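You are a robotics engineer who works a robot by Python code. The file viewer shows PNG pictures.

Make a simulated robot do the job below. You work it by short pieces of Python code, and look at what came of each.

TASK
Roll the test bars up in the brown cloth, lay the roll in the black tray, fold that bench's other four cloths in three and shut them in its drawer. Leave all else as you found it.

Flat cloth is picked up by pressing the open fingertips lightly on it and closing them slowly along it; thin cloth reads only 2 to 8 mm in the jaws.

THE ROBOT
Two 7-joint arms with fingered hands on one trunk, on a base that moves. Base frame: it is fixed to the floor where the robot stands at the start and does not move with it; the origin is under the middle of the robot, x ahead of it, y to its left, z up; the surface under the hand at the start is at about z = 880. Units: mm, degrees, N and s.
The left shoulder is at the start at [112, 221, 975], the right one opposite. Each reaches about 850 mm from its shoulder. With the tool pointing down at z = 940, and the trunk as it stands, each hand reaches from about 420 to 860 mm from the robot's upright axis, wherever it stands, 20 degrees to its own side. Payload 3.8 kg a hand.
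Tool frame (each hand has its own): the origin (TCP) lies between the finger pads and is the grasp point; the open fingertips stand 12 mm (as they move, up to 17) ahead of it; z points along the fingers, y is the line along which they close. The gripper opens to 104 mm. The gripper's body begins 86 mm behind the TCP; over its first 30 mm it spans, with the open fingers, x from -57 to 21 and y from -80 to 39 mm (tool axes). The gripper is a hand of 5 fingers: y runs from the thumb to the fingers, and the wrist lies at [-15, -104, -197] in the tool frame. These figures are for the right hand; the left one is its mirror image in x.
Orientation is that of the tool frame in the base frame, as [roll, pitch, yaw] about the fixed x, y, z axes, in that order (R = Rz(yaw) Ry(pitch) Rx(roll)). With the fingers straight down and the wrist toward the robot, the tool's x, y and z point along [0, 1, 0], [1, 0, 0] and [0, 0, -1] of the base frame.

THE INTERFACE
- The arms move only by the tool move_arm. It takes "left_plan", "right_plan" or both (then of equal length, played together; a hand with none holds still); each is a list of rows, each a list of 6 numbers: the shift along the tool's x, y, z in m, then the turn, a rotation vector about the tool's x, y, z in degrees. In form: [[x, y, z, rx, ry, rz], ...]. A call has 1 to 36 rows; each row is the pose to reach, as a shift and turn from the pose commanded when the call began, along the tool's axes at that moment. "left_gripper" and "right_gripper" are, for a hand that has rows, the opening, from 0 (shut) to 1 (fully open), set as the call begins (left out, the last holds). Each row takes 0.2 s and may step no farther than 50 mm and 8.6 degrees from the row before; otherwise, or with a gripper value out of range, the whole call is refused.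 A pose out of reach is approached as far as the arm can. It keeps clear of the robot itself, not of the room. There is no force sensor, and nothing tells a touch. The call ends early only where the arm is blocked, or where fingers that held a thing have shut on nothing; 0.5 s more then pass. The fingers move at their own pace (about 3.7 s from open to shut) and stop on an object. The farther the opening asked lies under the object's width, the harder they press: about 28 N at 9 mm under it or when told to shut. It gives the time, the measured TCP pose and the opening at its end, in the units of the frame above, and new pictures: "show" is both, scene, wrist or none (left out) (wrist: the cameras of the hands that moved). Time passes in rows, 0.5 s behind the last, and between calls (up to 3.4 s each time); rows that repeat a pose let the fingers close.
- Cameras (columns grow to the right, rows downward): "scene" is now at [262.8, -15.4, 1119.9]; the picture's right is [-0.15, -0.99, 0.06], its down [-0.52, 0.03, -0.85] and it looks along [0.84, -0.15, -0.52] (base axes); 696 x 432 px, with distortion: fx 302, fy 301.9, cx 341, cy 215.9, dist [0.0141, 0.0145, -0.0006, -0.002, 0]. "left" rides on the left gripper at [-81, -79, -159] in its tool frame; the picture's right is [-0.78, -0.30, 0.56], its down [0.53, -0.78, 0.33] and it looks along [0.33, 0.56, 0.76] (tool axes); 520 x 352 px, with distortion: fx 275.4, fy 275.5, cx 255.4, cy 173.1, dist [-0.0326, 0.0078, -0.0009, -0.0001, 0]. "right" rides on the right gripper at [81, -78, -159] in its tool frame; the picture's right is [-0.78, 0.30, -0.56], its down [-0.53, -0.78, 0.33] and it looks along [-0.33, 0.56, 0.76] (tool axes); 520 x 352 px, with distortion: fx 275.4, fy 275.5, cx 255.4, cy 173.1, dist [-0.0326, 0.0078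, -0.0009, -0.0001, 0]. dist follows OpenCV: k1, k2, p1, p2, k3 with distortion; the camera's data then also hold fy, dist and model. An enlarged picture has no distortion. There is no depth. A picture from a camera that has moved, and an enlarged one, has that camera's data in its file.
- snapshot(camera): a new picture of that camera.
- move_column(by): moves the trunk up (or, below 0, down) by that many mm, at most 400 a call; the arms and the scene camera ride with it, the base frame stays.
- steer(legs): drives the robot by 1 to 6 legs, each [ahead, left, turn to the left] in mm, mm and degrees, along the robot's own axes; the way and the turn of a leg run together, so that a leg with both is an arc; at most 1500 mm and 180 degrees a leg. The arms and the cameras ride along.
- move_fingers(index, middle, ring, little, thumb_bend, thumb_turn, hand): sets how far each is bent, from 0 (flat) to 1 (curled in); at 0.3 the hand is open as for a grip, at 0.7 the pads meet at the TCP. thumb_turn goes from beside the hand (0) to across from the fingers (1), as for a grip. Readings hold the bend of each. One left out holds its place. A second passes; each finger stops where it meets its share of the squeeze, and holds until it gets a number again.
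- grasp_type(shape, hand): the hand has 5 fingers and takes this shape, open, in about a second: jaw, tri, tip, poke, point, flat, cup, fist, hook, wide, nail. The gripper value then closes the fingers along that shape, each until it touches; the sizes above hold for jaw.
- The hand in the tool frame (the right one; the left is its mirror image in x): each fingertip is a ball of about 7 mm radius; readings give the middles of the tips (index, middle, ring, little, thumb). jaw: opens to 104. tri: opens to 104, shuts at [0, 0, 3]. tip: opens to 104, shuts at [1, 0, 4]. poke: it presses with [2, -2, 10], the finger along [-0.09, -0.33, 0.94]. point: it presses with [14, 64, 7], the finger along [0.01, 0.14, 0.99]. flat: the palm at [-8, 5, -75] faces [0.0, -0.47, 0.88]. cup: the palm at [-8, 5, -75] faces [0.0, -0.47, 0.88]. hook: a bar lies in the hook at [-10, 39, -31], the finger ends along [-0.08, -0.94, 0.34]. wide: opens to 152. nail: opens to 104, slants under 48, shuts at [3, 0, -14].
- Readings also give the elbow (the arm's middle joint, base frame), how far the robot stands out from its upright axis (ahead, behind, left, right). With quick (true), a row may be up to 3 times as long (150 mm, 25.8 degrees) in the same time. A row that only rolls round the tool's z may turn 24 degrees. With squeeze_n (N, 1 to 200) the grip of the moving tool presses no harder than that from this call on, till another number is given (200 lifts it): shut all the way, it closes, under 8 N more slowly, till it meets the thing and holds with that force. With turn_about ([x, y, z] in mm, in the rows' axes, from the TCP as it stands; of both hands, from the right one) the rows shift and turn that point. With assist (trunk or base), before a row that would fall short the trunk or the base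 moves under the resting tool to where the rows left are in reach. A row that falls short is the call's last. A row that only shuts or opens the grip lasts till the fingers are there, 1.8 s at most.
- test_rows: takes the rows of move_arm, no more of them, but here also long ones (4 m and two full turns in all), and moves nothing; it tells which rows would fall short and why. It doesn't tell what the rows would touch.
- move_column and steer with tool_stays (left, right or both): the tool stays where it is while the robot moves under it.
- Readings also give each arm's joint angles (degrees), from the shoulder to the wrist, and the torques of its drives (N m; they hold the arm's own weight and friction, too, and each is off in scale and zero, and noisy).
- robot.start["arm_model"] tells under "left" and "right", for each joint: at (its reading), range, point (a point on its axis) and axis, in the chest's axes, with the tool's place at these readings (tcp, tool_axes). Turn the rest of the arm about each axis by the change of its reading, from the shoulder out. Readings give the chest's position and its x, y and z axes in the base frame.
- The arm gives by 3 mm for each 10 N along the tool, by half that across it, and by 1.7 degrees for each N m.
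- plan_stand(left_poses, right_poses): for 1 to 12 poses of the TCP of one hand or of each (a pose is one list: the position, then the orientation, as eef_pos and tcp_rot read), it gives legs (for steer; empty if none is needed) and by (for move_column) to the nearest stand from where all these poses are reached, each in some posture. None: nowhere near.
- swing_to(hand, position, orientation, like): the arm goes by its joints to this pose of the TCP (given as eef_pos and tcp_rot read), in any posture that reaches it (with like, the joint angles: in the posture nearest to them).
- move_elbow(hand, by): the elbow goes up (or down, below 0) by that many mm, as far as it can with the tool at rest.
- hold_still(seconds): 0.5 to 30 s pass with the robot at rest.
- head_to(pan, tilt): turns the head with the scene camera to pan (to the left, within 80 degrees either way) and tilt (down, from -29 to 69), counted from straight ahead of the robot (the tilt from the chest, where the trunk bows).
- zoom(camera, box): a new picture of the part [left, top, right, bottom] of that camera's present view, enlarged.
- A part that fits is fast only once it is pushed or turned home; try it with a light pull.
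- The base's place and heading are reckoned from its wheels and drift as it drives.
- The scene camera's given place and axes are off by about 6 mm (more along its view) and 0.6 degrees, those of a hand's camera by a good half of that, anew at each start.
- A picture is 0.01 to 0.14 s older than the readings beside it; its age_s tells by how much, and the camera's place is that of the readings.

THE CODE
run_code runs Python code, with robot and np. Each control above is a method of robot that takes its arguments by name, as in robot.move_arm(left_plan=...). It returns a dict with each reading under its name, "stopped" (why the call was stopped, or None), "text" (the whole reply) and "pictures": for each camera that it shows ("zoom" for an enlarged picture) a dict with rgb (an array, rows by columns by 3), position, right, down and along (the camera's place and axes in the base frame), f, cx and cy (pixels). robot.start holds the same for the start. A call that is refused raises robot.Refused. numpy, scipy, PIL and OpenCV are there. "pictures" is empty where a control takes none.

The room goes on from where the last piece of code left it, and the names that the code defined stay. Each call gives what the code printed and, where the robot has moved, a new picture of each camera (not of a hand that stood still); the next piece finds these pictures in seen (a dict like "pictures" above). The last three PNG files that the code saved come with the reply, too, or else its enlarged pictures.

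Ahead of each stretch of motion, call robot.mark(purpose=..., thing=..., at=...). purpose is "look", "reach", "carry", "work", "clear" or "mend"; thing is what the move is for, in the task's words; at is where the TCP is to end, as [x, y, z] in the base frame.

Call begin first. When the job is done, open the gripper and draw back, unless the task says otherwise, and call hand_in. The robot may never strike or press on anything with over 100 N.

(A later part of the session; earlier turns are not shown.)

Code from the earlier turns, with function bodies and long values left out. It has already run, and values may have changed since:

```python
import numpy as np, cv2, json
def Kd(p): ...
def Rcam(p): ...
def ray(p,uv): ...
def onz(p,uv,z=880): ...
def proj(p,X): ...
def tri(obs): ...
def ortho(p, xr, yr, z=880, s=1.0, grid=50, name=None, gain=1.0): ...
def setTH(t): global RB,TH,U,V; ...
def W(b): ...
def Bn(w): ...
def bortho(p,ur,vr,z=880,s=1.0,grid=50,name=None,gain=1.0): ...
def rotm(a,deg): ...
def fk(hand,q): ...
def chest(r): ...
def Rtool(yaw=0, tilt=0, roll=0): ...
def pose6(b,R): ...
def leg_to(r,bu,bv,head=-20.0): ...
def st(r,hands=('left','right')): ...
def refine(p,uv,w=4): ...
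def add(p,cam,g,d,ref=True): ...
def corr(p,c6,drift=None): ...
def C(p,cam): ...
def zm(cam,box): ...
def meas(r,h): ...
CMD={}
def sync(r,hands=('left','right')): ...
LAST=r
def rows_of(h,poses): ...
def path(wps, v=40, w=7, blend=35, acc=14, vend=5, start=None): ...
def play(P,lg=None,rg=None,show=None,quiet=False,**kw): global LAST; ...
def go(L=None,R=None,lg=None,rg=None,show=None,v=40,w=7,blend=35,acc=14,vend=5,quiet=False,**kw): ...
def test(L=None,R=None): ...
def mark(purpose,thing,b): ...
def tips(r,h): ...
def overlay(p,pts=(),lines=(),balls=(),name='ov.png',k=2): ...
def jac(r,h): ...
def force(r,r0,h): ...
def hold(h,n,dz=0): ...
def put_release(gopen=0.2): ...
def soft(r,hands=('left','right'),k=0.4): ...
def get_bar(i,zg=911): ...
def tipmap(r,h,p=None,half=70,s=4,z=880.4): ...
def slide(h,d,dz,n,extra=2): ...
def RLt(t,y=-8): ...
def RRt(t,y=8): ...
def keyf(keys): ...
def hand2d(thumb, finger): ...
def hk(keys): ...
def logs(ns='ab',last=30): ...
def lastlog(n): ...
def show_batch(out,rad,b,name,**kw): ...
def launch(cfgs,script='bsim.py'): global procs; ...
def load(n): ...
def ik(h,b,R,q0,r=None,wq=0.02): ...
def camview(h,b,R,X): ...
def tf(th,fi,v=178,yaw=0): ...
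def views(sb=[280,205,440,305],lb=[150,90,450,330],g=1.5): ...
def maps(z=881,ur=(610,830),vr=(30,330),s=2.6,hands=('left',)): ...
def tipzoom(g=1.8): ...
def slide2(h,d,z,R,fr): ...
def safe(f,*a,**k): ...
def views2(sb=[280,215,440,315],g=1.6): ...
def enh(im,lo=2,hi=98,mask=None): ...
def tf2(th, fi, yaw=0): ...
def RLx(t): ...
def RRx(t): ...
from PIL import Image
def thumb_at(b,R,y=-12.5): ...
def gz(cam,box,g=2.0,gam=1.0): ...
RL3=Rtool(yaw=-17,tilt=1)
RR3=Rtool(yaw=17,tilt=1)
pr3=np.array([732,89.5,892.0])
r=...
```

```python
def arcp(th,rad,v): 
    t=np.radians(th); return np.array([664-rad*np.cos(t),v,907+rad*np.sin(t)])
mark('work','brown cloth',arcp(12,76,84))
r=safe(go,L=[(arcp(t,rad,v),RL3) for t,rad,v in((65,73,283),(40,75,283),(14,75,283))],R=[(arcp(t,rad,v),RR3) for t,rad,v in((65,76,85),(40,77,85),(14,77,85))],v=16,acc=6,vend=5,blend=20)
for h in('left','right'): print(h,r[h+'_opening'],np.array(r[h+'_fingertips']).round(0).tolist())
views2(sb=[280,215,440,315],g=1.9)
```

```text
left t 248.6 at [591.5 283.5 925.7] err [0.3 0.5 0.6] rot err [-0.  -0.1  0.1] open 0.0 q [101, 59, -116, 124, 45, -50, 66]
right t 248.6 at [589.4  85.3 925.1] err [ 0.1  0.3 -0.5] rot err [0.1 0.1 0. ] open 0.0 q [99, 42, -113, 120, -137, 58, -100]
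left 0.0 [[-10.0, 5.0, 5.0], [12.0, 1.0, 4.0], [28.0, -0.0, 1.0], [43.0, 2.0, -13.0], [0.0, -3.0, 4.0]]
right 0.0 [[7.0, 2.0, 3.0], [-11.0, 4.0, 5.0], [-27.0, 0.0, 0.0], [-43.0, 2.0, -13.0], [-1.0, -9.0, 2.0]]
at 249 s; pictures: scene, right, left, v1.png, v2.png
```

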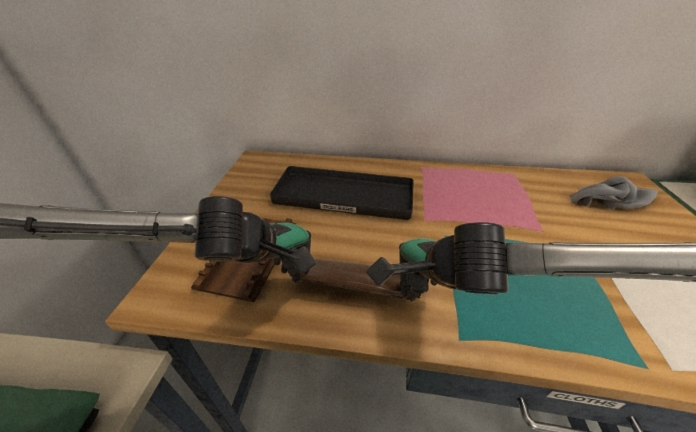

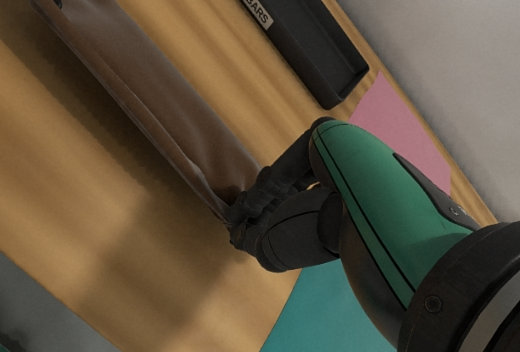

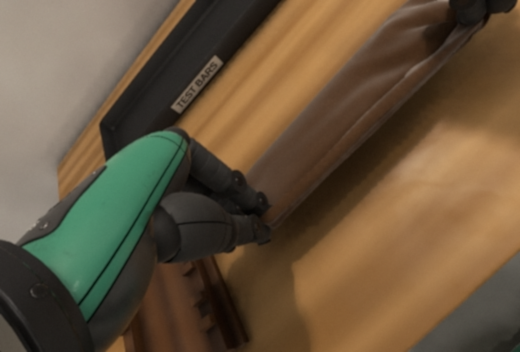

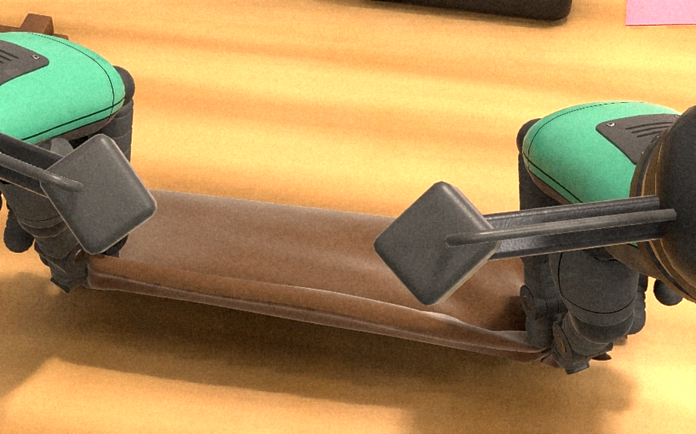

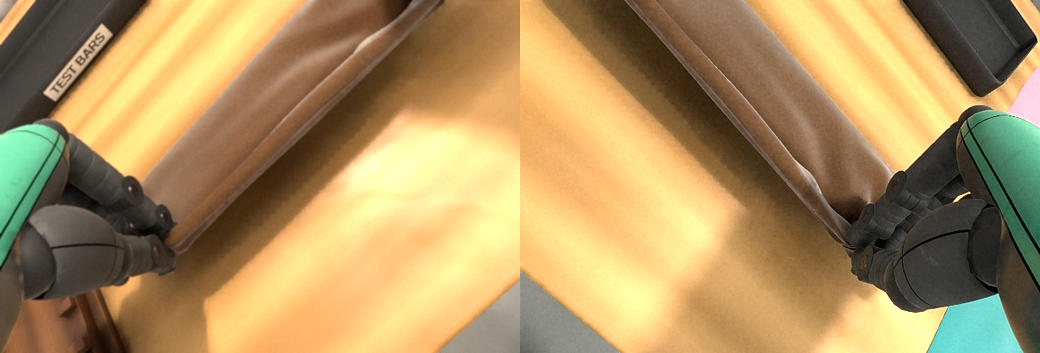

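```python
a=bortho(zm('scene',[280,225,440,325]),(560,740),(20,340),z=890,s=3,grid=20,gain=1.9); Image.fromarray(a).save('o1.png')
ims=[]
for h,vr in(('left',(130,310)),('right',(50,230))):
    b=bortho(C(robot.snapshot(camera=h)['pictures'][h],h),(560,720),vr,z=890,s=4,grid=20,gain=1.8)
    ims.append(b)
Image.fromarray(np.hstack(ims)).save('o2.png')
```

```text
at 253 s; pictures: o1.png, o2.png
```

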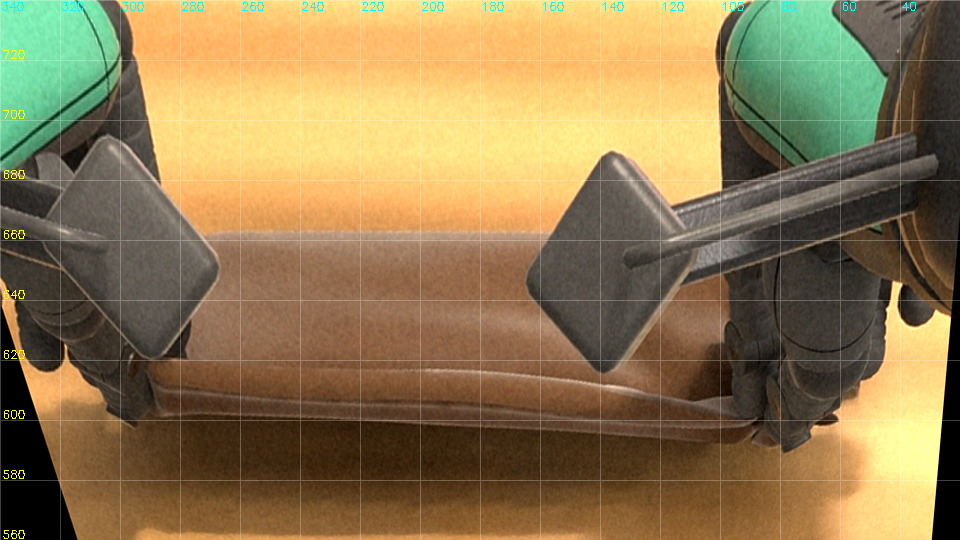

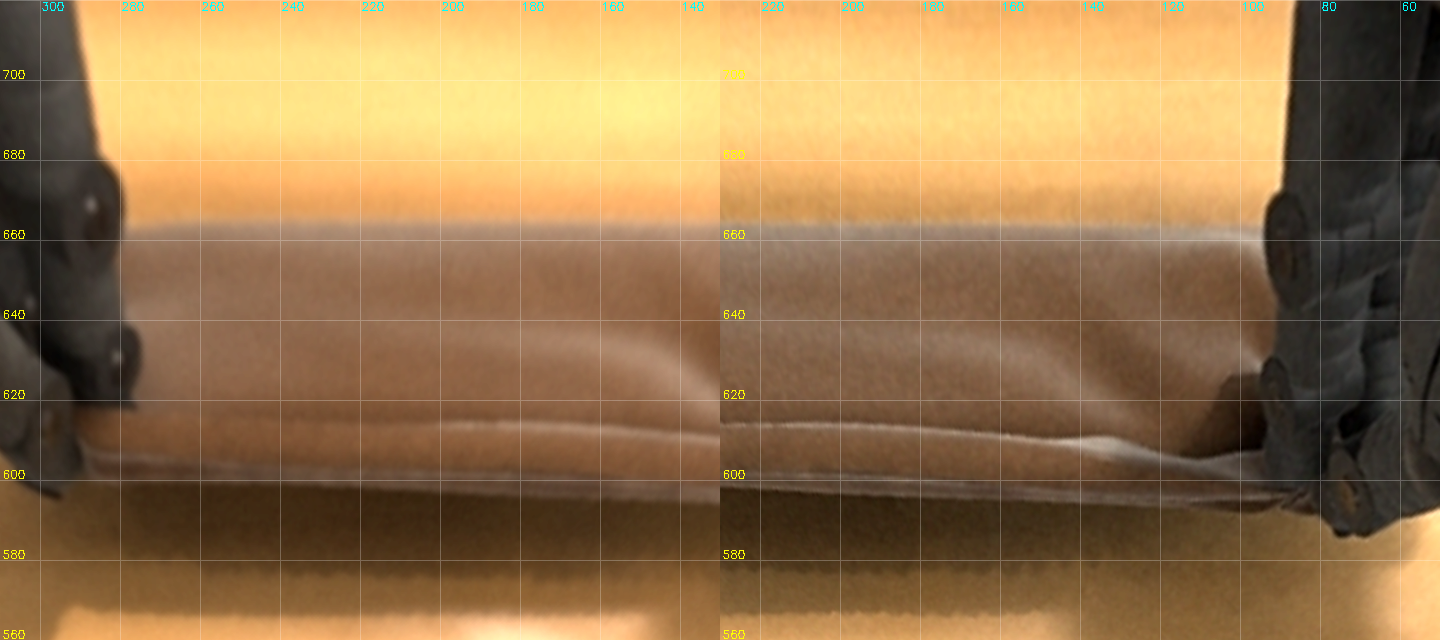

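```python
mark('work','brown cloth',[592,85,897])
r=safe(go,L=[(np.array([593,283,897.5]),RL3)],R=[(np.array([592,85,897.5]),RR3)],v=14,acc=8,vend=4)
mark('clear','brown cloth',[580,82,897])
r=safe(play,{'left':slide2('left',-12,897.5,RL3,[0.45,0.8,1.0]),'right':slide2('right',-12,897.5,RR3,[0.45,0.8,1.0])},lg=0.2,rg=0.2)
for h in('left','right'): print(h,r[h+'_opening'],tips(r,h).round(0).tolist())
a,ia=gz('left',[200,130,440,292],2.0,0.9); b,ib=gz('right',[70,130,310,292],2.4,0.9)
Image.fromarray(np.hstack([ia,ib])).save('o1.png')
a,ia=gz('scene',[280,235,440,325],2.0,0.9); Image.fromarray(ia).save('o2.png')
```

```text
left t 254.1 at [593.  283.6 897.8] err [-0.   0.6  0.3] rot err [-0.2 -0.2  0.1] open 0.0 q [96, 58, -116, 121, 40, -48, 69]
right t 254.1 at [592.   85.3 898.5] err [0.  0.3 1. ] rot err [ 0.1  0.  -0. ] open 0.0 q [96, 41, -114, 118, -141, 56, -99]
left t 255.2 at [581.2 287.1 897.1] err [-0.4  0.6 -0.4] rot err [-0.  -0.1  0.1] open 19.8 q [98, 59, -118, 124, 38, -48, 70]
right t 255.2 at [581.1  81.4 896.9] err [ 0.6 -0.1 -0.6] rot err [-0.   0.1 -0. ] open 23.2 q [95, 42, -115, 120, -142, 57, -98]
left 19.8 [[597.0, 275.0, 894.0], [602.0, 292.0, 893.0], [606.0, 308.0, 898.0], [612.0, 323.0, 909.0], [564.0, 292.0, 894.0]]
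right 23.2 [[597.0, 93.0, 893.0], [601.0, 76.0, 894.0], [606.0, 59.0, 897.0], [611.0, 47.0, 909.0], [563.0, 76.0, 894.0]]
at 256 s; pictures: scene, right, left, o1.png, o2.png
```

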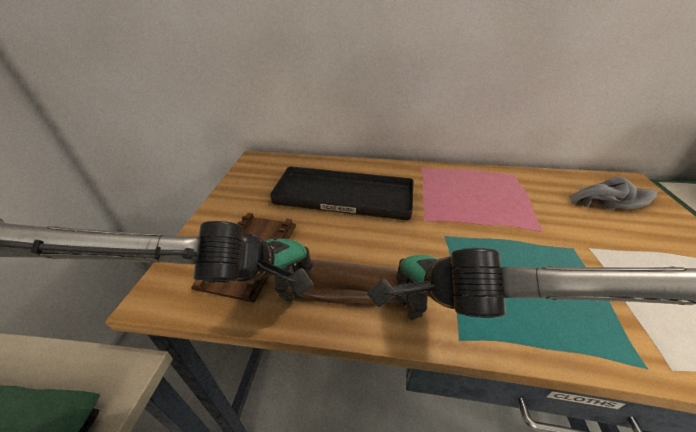

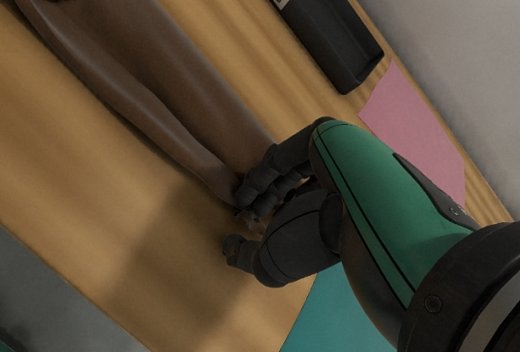

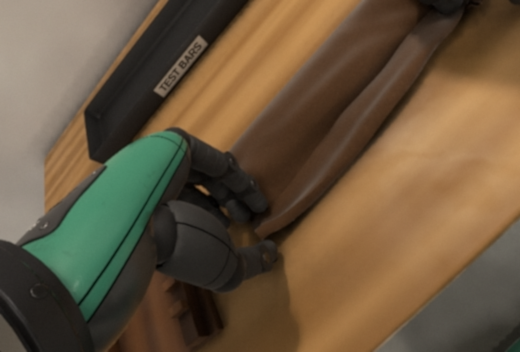

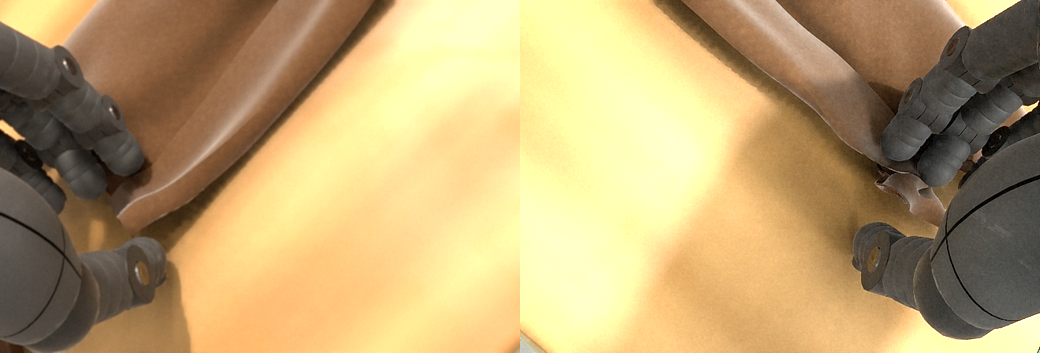

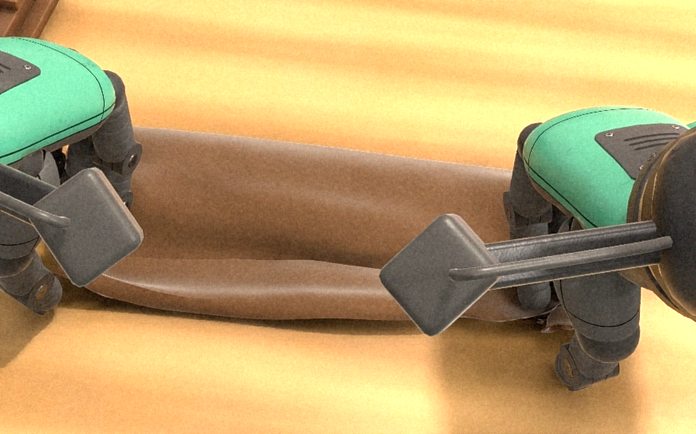

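```python
pl=CMD['left'][0]; pr=CMD['right'][0]
mark('work','brown cloth',pr+[-42,-5,0])
r=safe(go,L=[(pl+[-42,3,-1],RL3)],R=[(pr+[-42,-5,-1],RR3)],v=12,acc=6,vend=6)
for h in('left','right'): print(h,r[h+'_opening'],tips(r,h).round(0).tolist())
a,ia=gz('left',[170,60,480,270],2.0,0.9); b,ib=gz('right',[30,60,340,270],2.2,0.9)
Image.fromarray(np.hstack([ia,ib])).save('o1.png')
a,ia=gz('scene',[280,245,440,335],2.0,0.9); Image.fromarray(ia).save('o2.png')
```

```text
left t 257.2 at [539.6 290.1 896.7] err [0.1 0.6 0.2] rot err [-0.1 -0.1  0.1] open 20.1 q [96, 64, -118, 132, 33, -52, 73]
right t 257.2 at [538.9  75.6 896.9] err [ 0.4 -0.9  0.4] rot err [-0.  0. -0.] open 22.3 q [94, 46, -116, 128, -147, 62, -94]
left 20.1 [[555.0, 278.0, 894.0], [560.0, 295.0, 893.0], [564.0, 311.0, 897.0], [571.0, 326.0, 909.0], [522.0, 295.0, 894.0]]
right 22.3 [[555.0, 86.0, 894.0], [559.0, 71.0, 894.0], [564.0, 53.0, 897.0], [571.0, 40.0, 909.0], [521.0, 70.0, 894.0]]
at 258 s; pictures: scene, right, left, o1.png, o2.png
```

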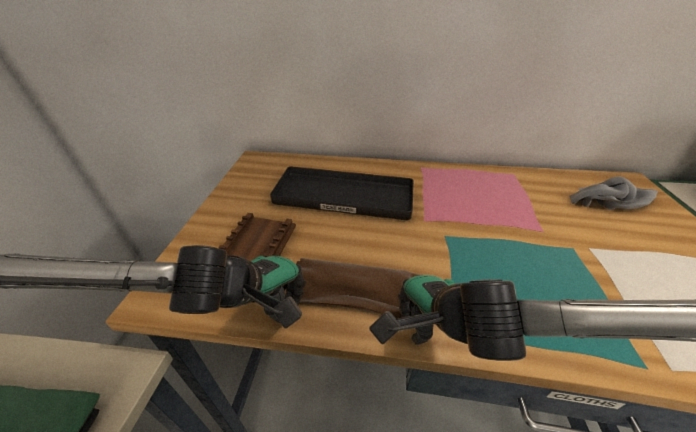

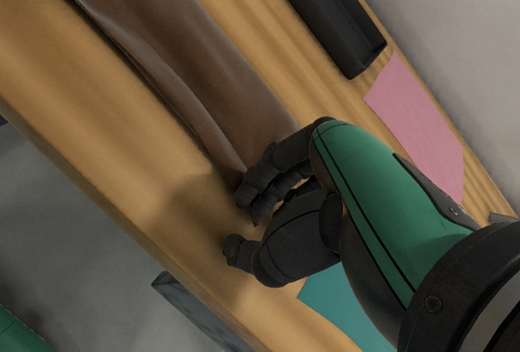

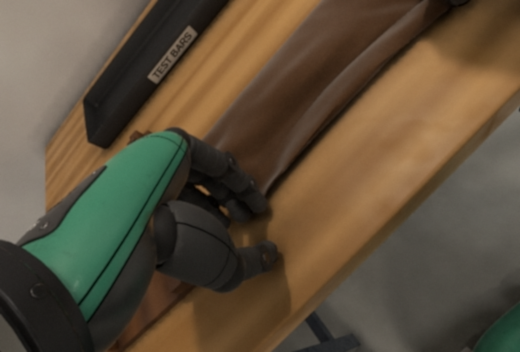

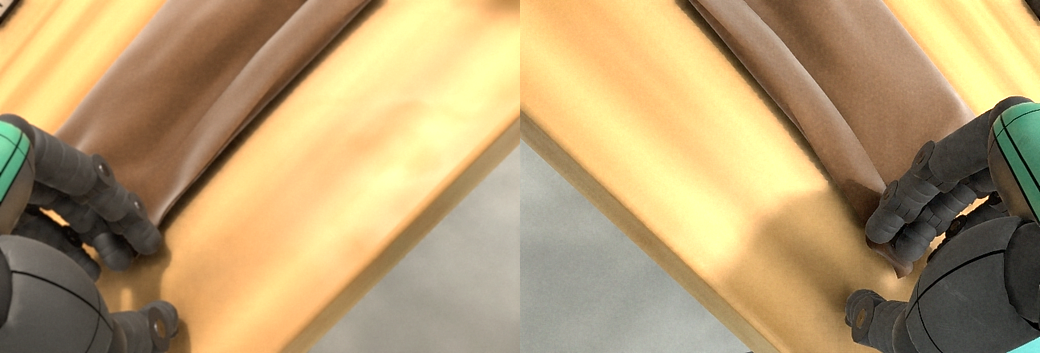

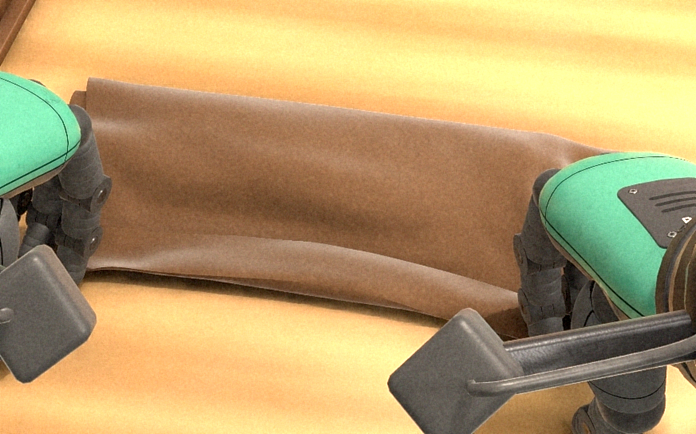

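```python
a=bortho(zm('scene',[275,245,435,335]),(520,700),(20,340),z=886,s=3,grid=20,gain=1.9); Image.fromarray(a).save('o1.png')
ims=[]
for h,vr in(('left',(130,310)),('right',(40,220))):
    b=bortho(C(robot.snapshot(camera=h)['pictures'][h],h),(520,690),vr,z=886,s=4,grid=20,gain=1.8)
    for t in tips(LAST,h): cv2.circle(b,(int((vr[1]-t[1])*4),int((690-t[0])*4)),int(7*4),(0,255,255),1)
    ims.append(b)
Image.fromarray(np.hstack(ims)).save('o2.png')
```

```text
at 260 s; pictures: o1.png, o2.png
```

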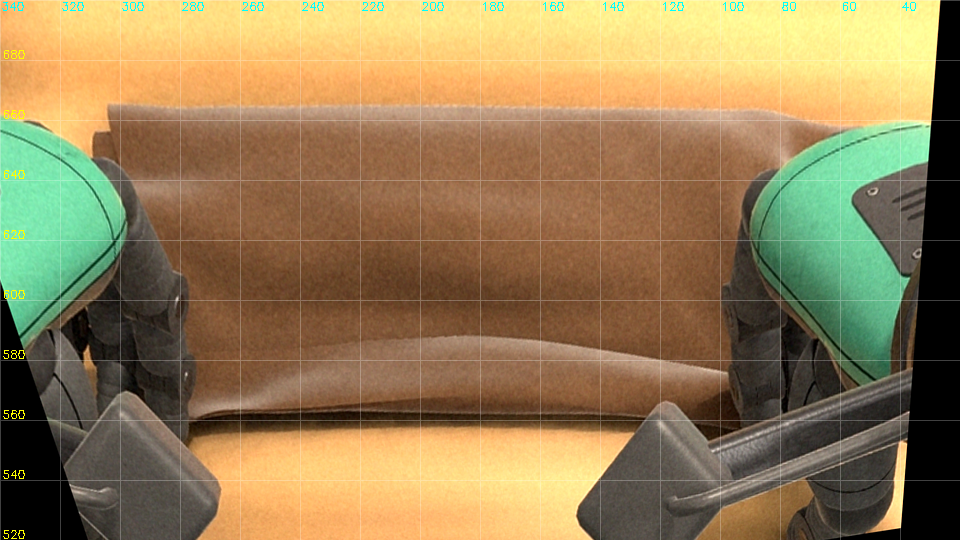

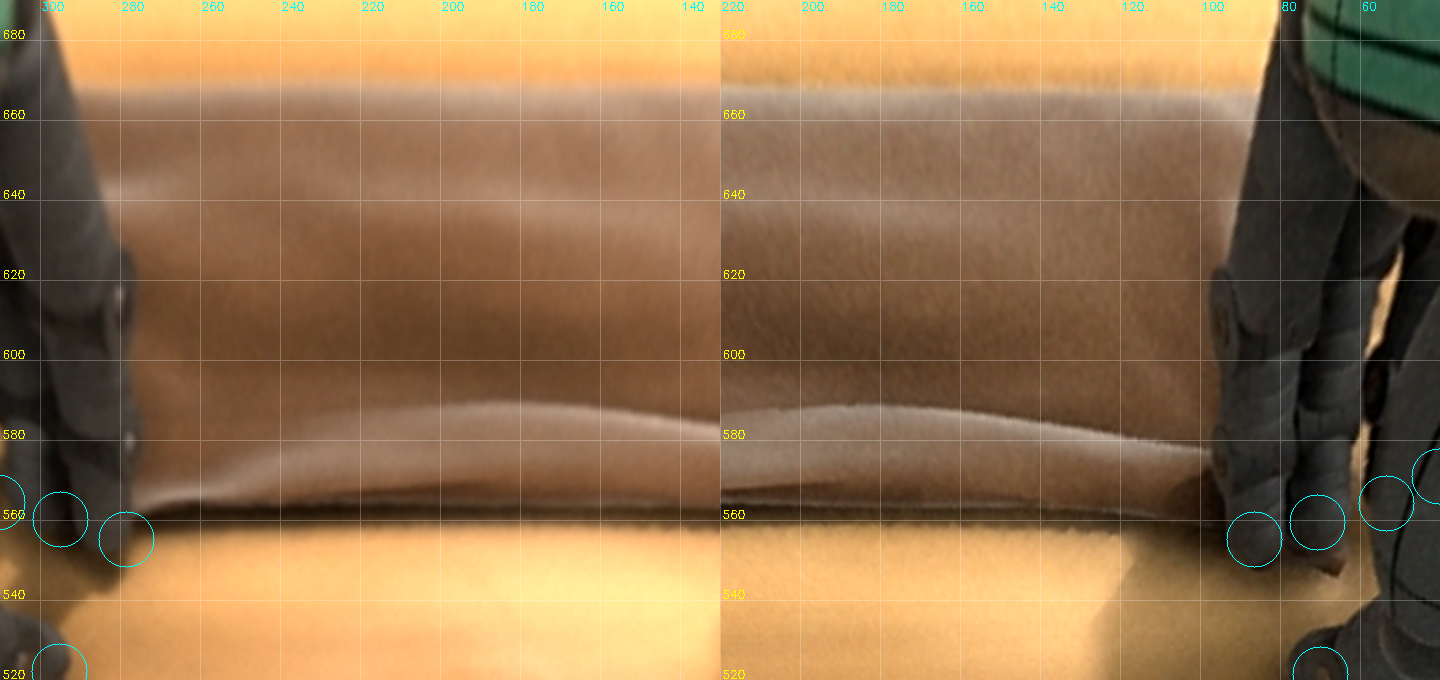

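```python
print({k:LAST[k] for k in ('stands out','trunk travel left (down, up)')})
RL4=Rtool(yaw=-9,tilt=1); RR4=Rtool(yaw=9,tilt=1)
pl=CMD['left'][0]; pr=CMD['right'][0]
mark('reach','roll',[636,69,893])
r=safe(go,L=[(pl+[0,0,42],RL3),(np.array([638,286,940.]),RL4)],R=[(pr+[0,0,42],RR3),(np.array([636,68,940.]),RR4)],lg=0.68,rg=0.68,v=26,acc=12,vend=6,blend=20)
a=bortho(zm('scene',[275,225,435,325]),(520,700),(20,340),z=886,s=3,grid=20,gain=1.9); Image.fromarray(a).save('o1.png')
ims=[]
for h,vr in(('left',(160,340)),('right',(20,200))):
    b=bortho(C(robot.snapshot(camera=h)['pictures'][h],h),(530,700),vr,z=888,s=4,grid=20,gain=1.8)
    for t in tips(LAST,h): cv2.circle(b,(int((vr[1]-t[1])*4),int((700-t[0])*4)),int(7*4),(0,255,255),1)
    ims.append(b)
Image.fromarray(np.hstack(ims)).save('o2.png')
```

```text
{'stands out': [470.0, 370.0, 550.0, 480.0], 'trunk travel left (down, up)': [-297.0, 160.0]}
left t 261.6 at [638.3 286.5 940.5] err [0.3 0.5 0.5] rot err [ 0.1 -0.2 -0.2] open 72.5 q [102, 53, -113, 115, 49, -53, 70]
right t 261.6 at [635.7  68.  940.2] err [-0.3  0.   0.2] rot err [ 0.1 -0.1  0.1] open 69.1 q [100, 41, -112, 113, -132, 59, -100]
at 262 s; pictures: scene, right, left, o1.png, o2.png
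```

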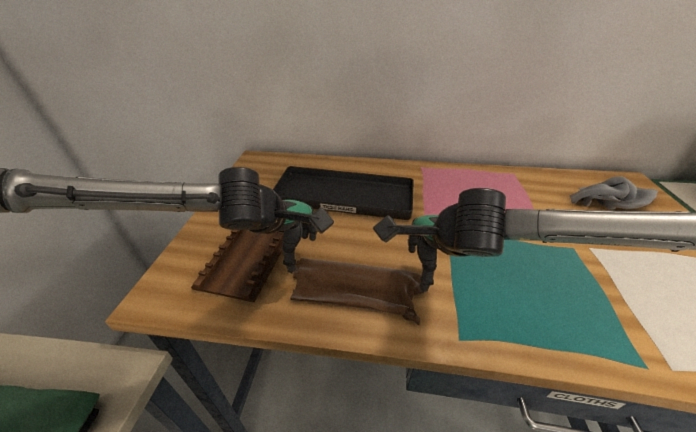

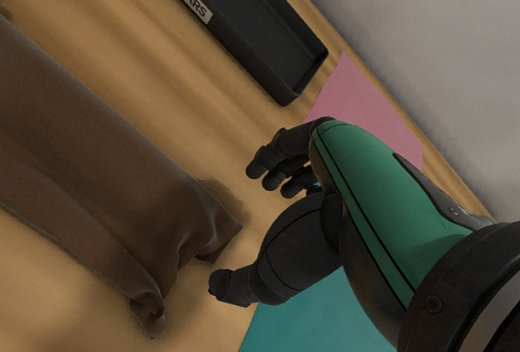

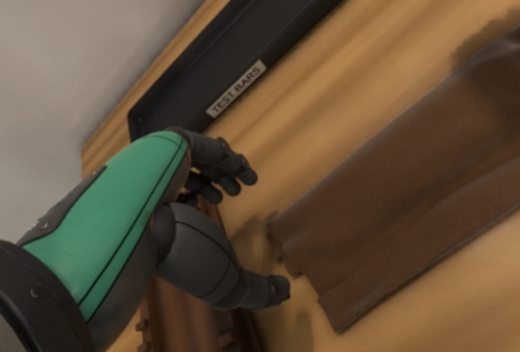

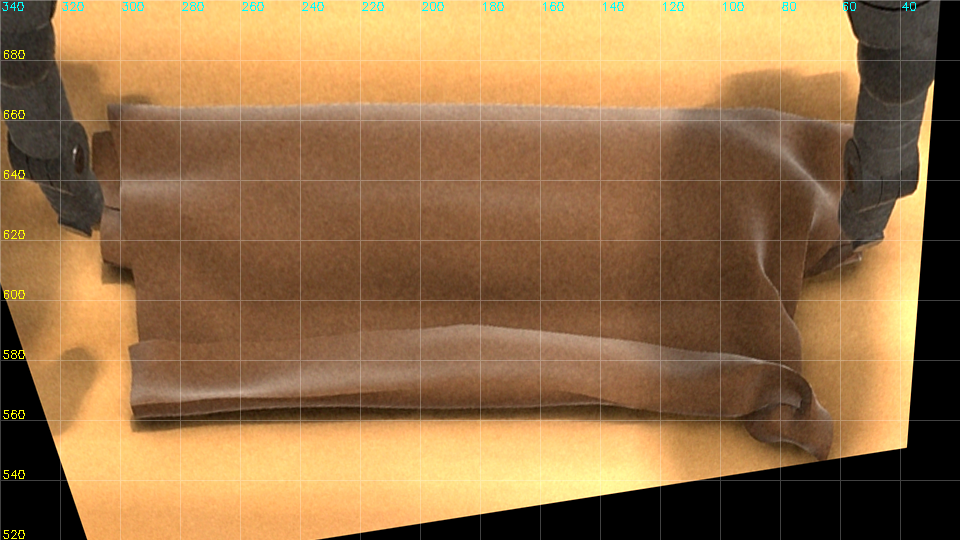

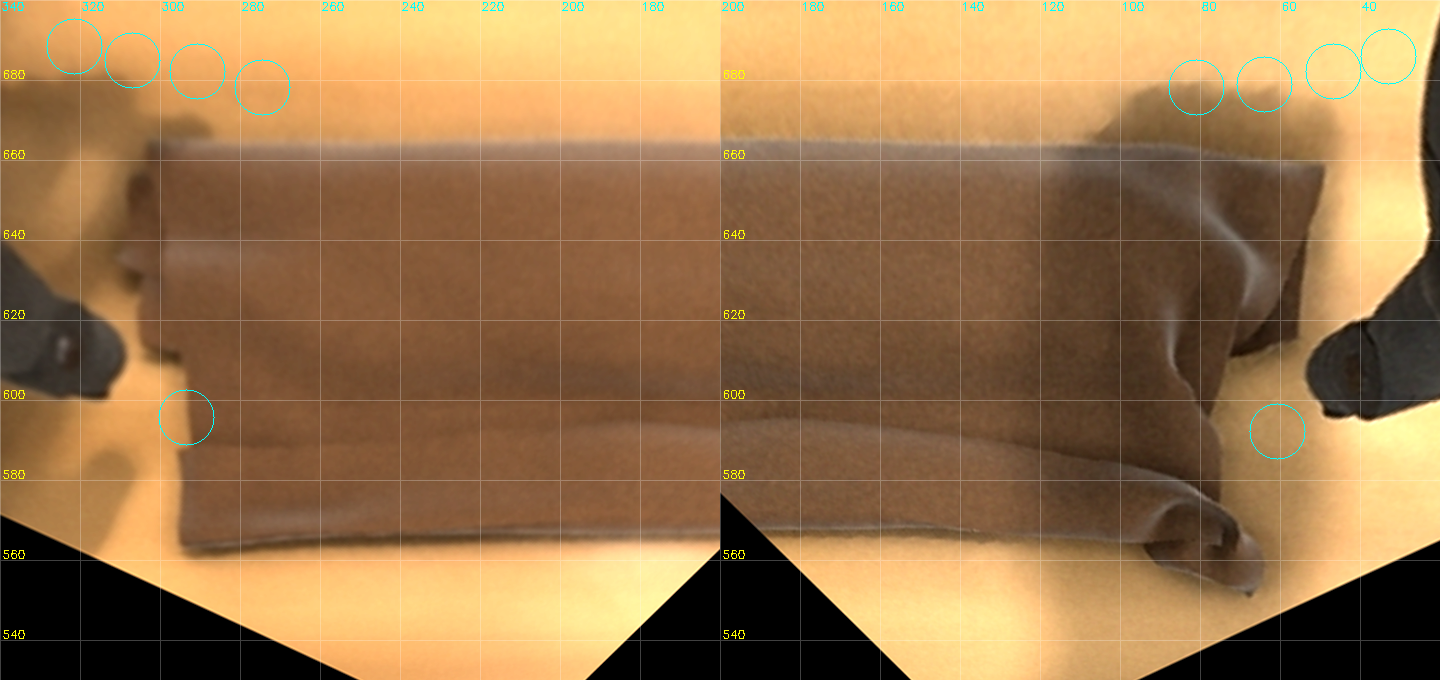

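```python
a,ia=gz('left',[255,200,435,352],2.0,0.9); b,ib=gz('right',[80,170,280,352],2.4,0.9)
Image.fromarray(np.hstack([ia,ib])).save('o1.png')
a,ia=gz('scene',[280,250,380,315],2.2,0.9); Image.fromarray(ia).save('o2.png')
a,ia=gz('scene',[340,262,440,327],2.2,0.9); Image.fromarray(ia).save('o3.png')
```

```text
at 262 s; pictures: o1.png, o2.png, o3.png
```

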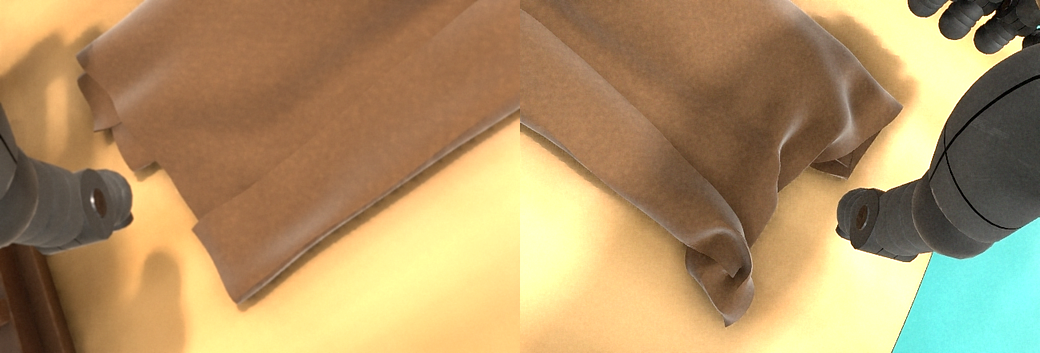

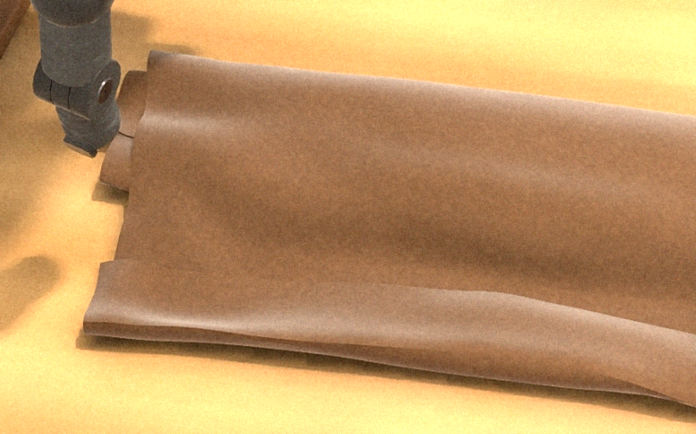

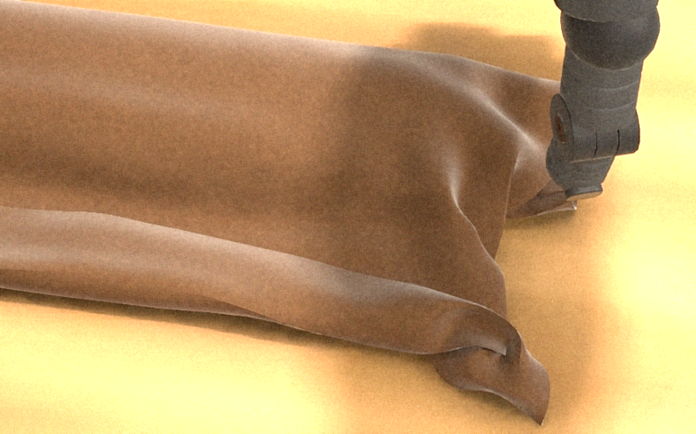

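```python
RL5=Rtool(yaw=-3,tilt=1,roll=-5); RR5=Rtool(yaw=3,tilt=1,roll=5)
pl5=np.array([637,286,892.3]); pr5=np.array([635,69,892.3])
P=path({'left':[(pl5+[0,0,16],RL5),(pl5,RL5)],'right':[(pr5+[0,0,16],RR5),(pr5,RR5)]},v=18,acc=10,vend=3,blend=8)
test(L=P['left'],R=P['right'])
r=safe(play,P)
for h in('left','right'): print(h,r[h+'_opening'],tips(r,h).round(0).tolist())
a,ia=gz('left',[200,140,440,302],2.0,0.9); b,ib=gz('right',[70,140,310,302],2.4,0.9)
Image.fromarray(np.hstack([ia,ib])).save('o1.png')
```

```text
every row is in reach
left fingertips at the last pose, as now bent (base frame): [[733.0, 29.0, 890.0], [739.0, 45.0, 888.0], [747.0, 60.0, 891.0], [754.0, 75.0, 902.0], [657.0, 68.0, 889.0]]
right fingertips at the last pose, as now bent (base frame): [[663.0, -159.0, 889.0], [658.0, -175.0, 888.0], [653.0, -192.0, 890.0], [650.0, -208.0, 902.0], [579.0, -139.0, 888.0]]
left t 263.1 at [636.9 286.1 894.1] err [-0.1  0.1  1.8] rot err [ 0.1 -0.  -0.1] open 72.2 q [94, 53, -113, 112, 41, -50, 80]
right t 263.1 at [635.2  69.  893.7] err [0.2 0.  1.4] rot err [-0.1 -0.3  0.1] open 69.4 q [93, 40, -112, 110, -140, 57, -90]
left 72.2 [[678.0, 278.0, 891.0], [680.0, 295.0, 890.0], [681.0, 311.0, 893.0], [682.0, 327.0, 904.0], [594.0, 288.0, 890.0]]
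right 69.4 [[679.0, 78.0, 892.0], [678.0, 60.0, 891.0], [679.0, 43.0, 892.0], [681.0, 28.0, 905.0], [591.0, 67.0, 890.0]]
at 263 s; pictures: scene, right, left, o1.png
```

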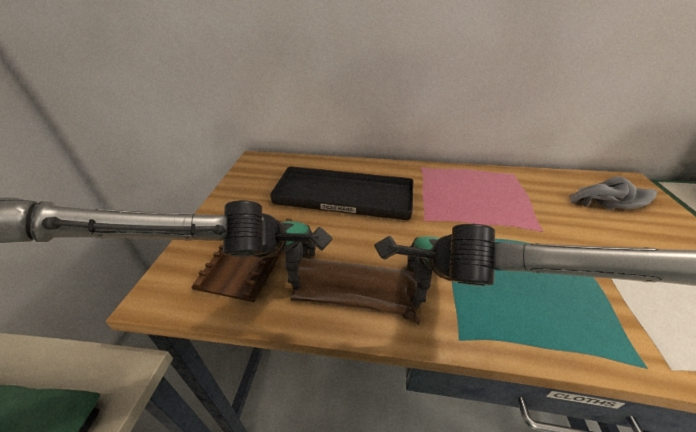

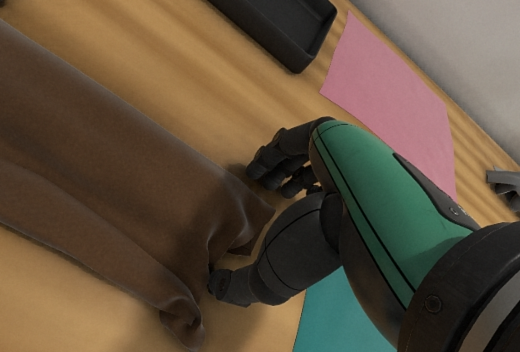

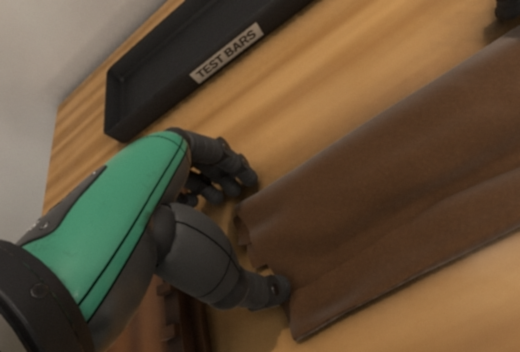

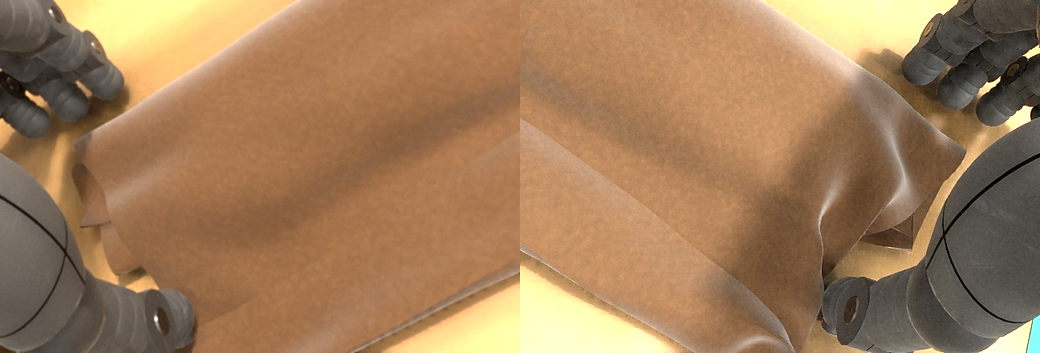

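```python
mark('work','roll',pr5)
n=12
Pl=[(pl5+np.array([0,-3,-0.3])*min(1,(i+1)/n),RL5) for i in range(n)]; Pr=[(pr5+np.array([0,3,-0.6])*min(1,(i+1)/n),RR5) for i in range(n)]
r=safe(play,{'left':Pl,'right':Pr},lg=0,rg=0,squeeze_n=20)
for h in('left','right'): print(h,r[h+'_opening'],np.array(r[h+'_fingertips']).round(0).tolist())
a,ia=gz('left',[200,140,440,302],2.0,0.9); b,ib=gz('right',[70,140,310,302],2.4,0.9)
Image.fromarray(np.hstack([ia,ib])).save('o1.png')
a,ia=gz('scene',[280,235,440,330],2.0,0.9); Image.fromarray(ia).save('o2.png')
```

```text
left t 269.5 at [636.3 283.8 893.9] err [-0.7  0.8  1.9] rot err [ 0.2 -0.2  0. ] open 0.0 q [93, 52, -113, 112, 41, -50, 81]
right t 269.5 at [635.6  70.9 894.7] err [ 0.6 -1.1  3. ] rot err [ 0.  -0.1  0.1] open 0.0 q [93, 40, -112, 110, -140, 57, -90]
left 0.0 [[-8.0, 1.0, 4.0], [8.0, -1.0, 3.0], [27.0, -1.0, 2.0], [44.0, 42.0, -12.0], [-1.0, -12.0, 3.0]]
right 0.0 [[1.0, 9.0, 5.0], [-11.0, 4.0, 3.0], [-28.0, 0.0, 0.0], [-43.0, 2.0, -12.0], [-1.0, -8.0, 4.0]]
at 270 s; pictures: scene, right, left, o1.png, o2.png
```

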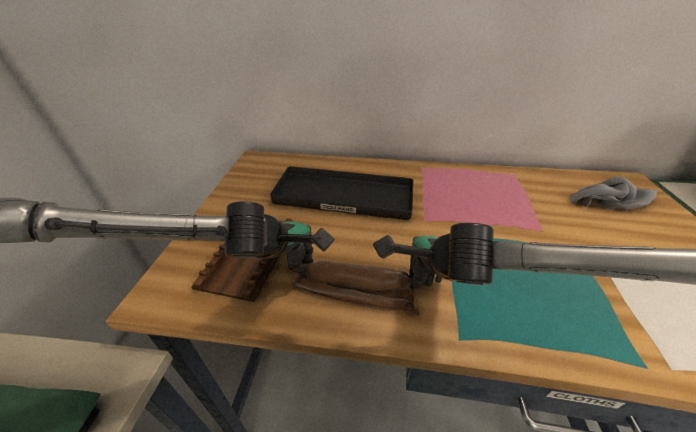

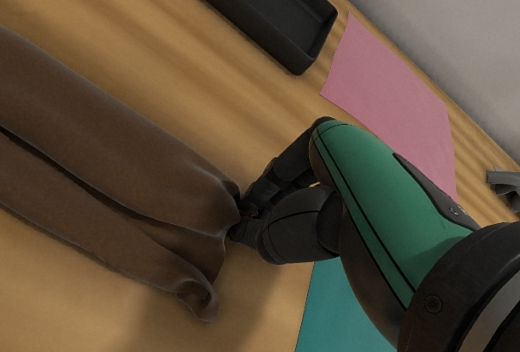

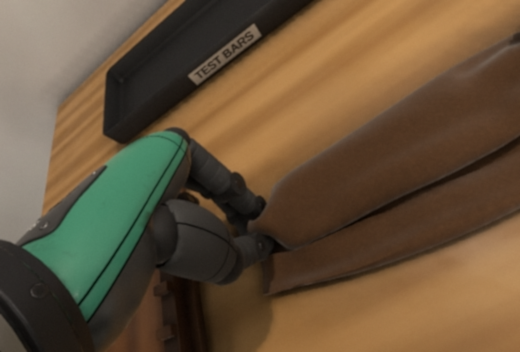

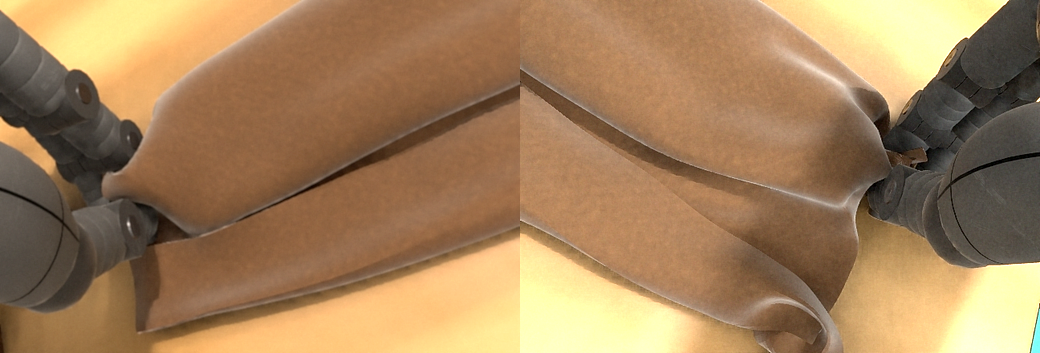

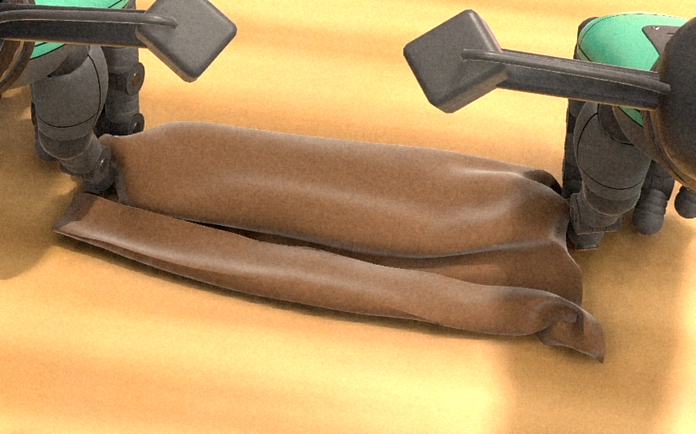

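```python
r0=LAST
mark('carry','roll',[636,74,922])
r=safe(go,L=[(np.array([637,281,922.]),RL5)],R=[(np.array([636,74,922.]),RR5)],v=7,acc=4,vend=4)
for h in('left','right'): print(h,r[h+'_opening'],np.array(r[h+'_fingertips']).round(0).tolist())
a,ia=gz('left',[200,140,440,302],2.0,0.9); b,ib=gz('right',[70,140,310,302],2.4,0.9)
Image.fromarray(np.hstack([ia,ib])).save('o1.png')
a,ia=gz('scene',[280,235,440,330],2.0,0.9); Image.fromarray(ia).save('o2.png')
```

```text
left t 271.7 at [637.  281.7 921.2] err [-0.   0.7 -0.8] rot err [ 0.2 -0.1  0. ] open 0.0 q [97, 53, -112, 115, 45, -52, 79]
right t 271.7 at [636.1  73.7 921.6] err [ 0.1 -0.3 -0.4] rot err [-0.1  0.1  0.2] open 0.0 q [96, 41, -110, 112, -136, 59, -92]
left 0.0 [[-7.0, 2.0, 4.0], [8.0, -2.0, 4.0], [27.0, -1.0, 2.0], [44.0, 42.0, -12.0], [1.0, -11.0, 4.0]]
right 0.0 [[2.0, 9.0, 5.0], [-12.0, 3.0, 3.0], [-28.0, 0.0, 0.0], [-43.0, 2.0, -12.0], [-1.0, -8.0, 4.0]]
at 272 s; pictures: scene, right, left, o1.png, o2.png
```

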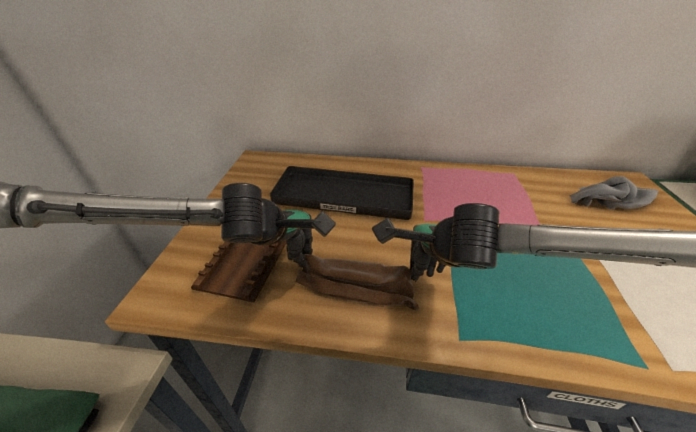

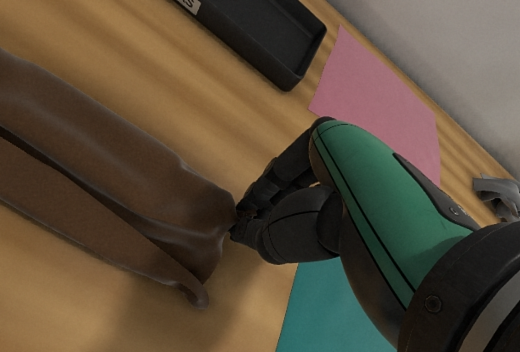

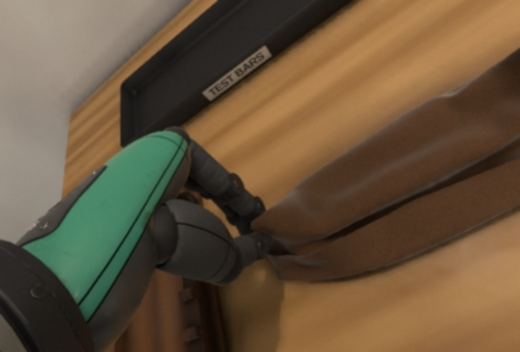

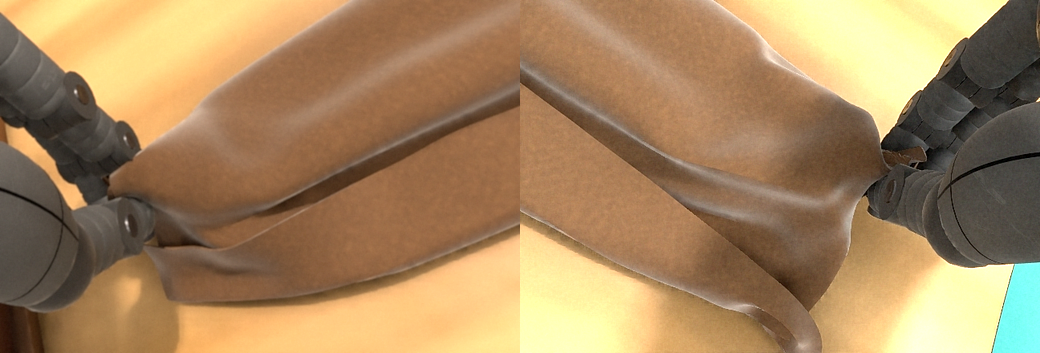

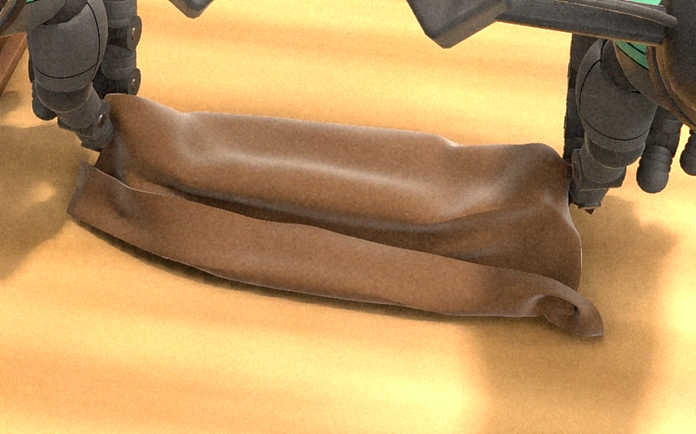

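```python
r1=LAST
mark('carry','roll',[640,74,958])
r=safe(go,L=[(np.array([640,281,958.]),RL5)],R=[(np.array([640,74,958.]),RR5)],v=9,acc=4,vend=4)
for h in('left','right'): print(h,r[h+'_opening'],np.array(r[h+'_fingertips']).round(0).tolist())
a,ia=gz('left',[200,110,520,330],2.0,0.9); b,ib=gz('right',[0,110,320,330],2.4,0.9)
Image.fromarray(np.hstack([ia,ib])).save('o1.png')
a,ia=gz('scene',[280,225,440,320],2.0,0.9); Image.fromarray(ia).save('o2.png')
```

```text
left t 273.6 at [640.4 280.9 957.3] err [ 0.4 -0.1 -0.7] rot err [ 0.2 -0.1 -0.1] open 0.0 q [102, 54, -111, 116, 51, -55, 76]
right t 273.6 at [640.7  73.7 957.2] err [ 0.7 -0.3 -0.8] rot err [-0.1  0.1  0.1] open 0.0 q [99, 42, -108, 113, -130, 61, -95]
left 0.0 [[-7.0, 2.0, 4.0], [8.0, -2.0, 4.0], [27.0, -1.0, 2.0], [44.0, 42.0, -12.0], [1.0, -11.0, 4.0]]
right 0.0 [[1.0, 9.0, 6.0], [-12.0, 3.0, 3.0], [-28.0, 0.0, 0.0], [-43.0, 2.0, -12.0], [-1.0, -8.0, 4.0]]
at 274 s; pictures: scene, right, left, o1.png, o2.png
```

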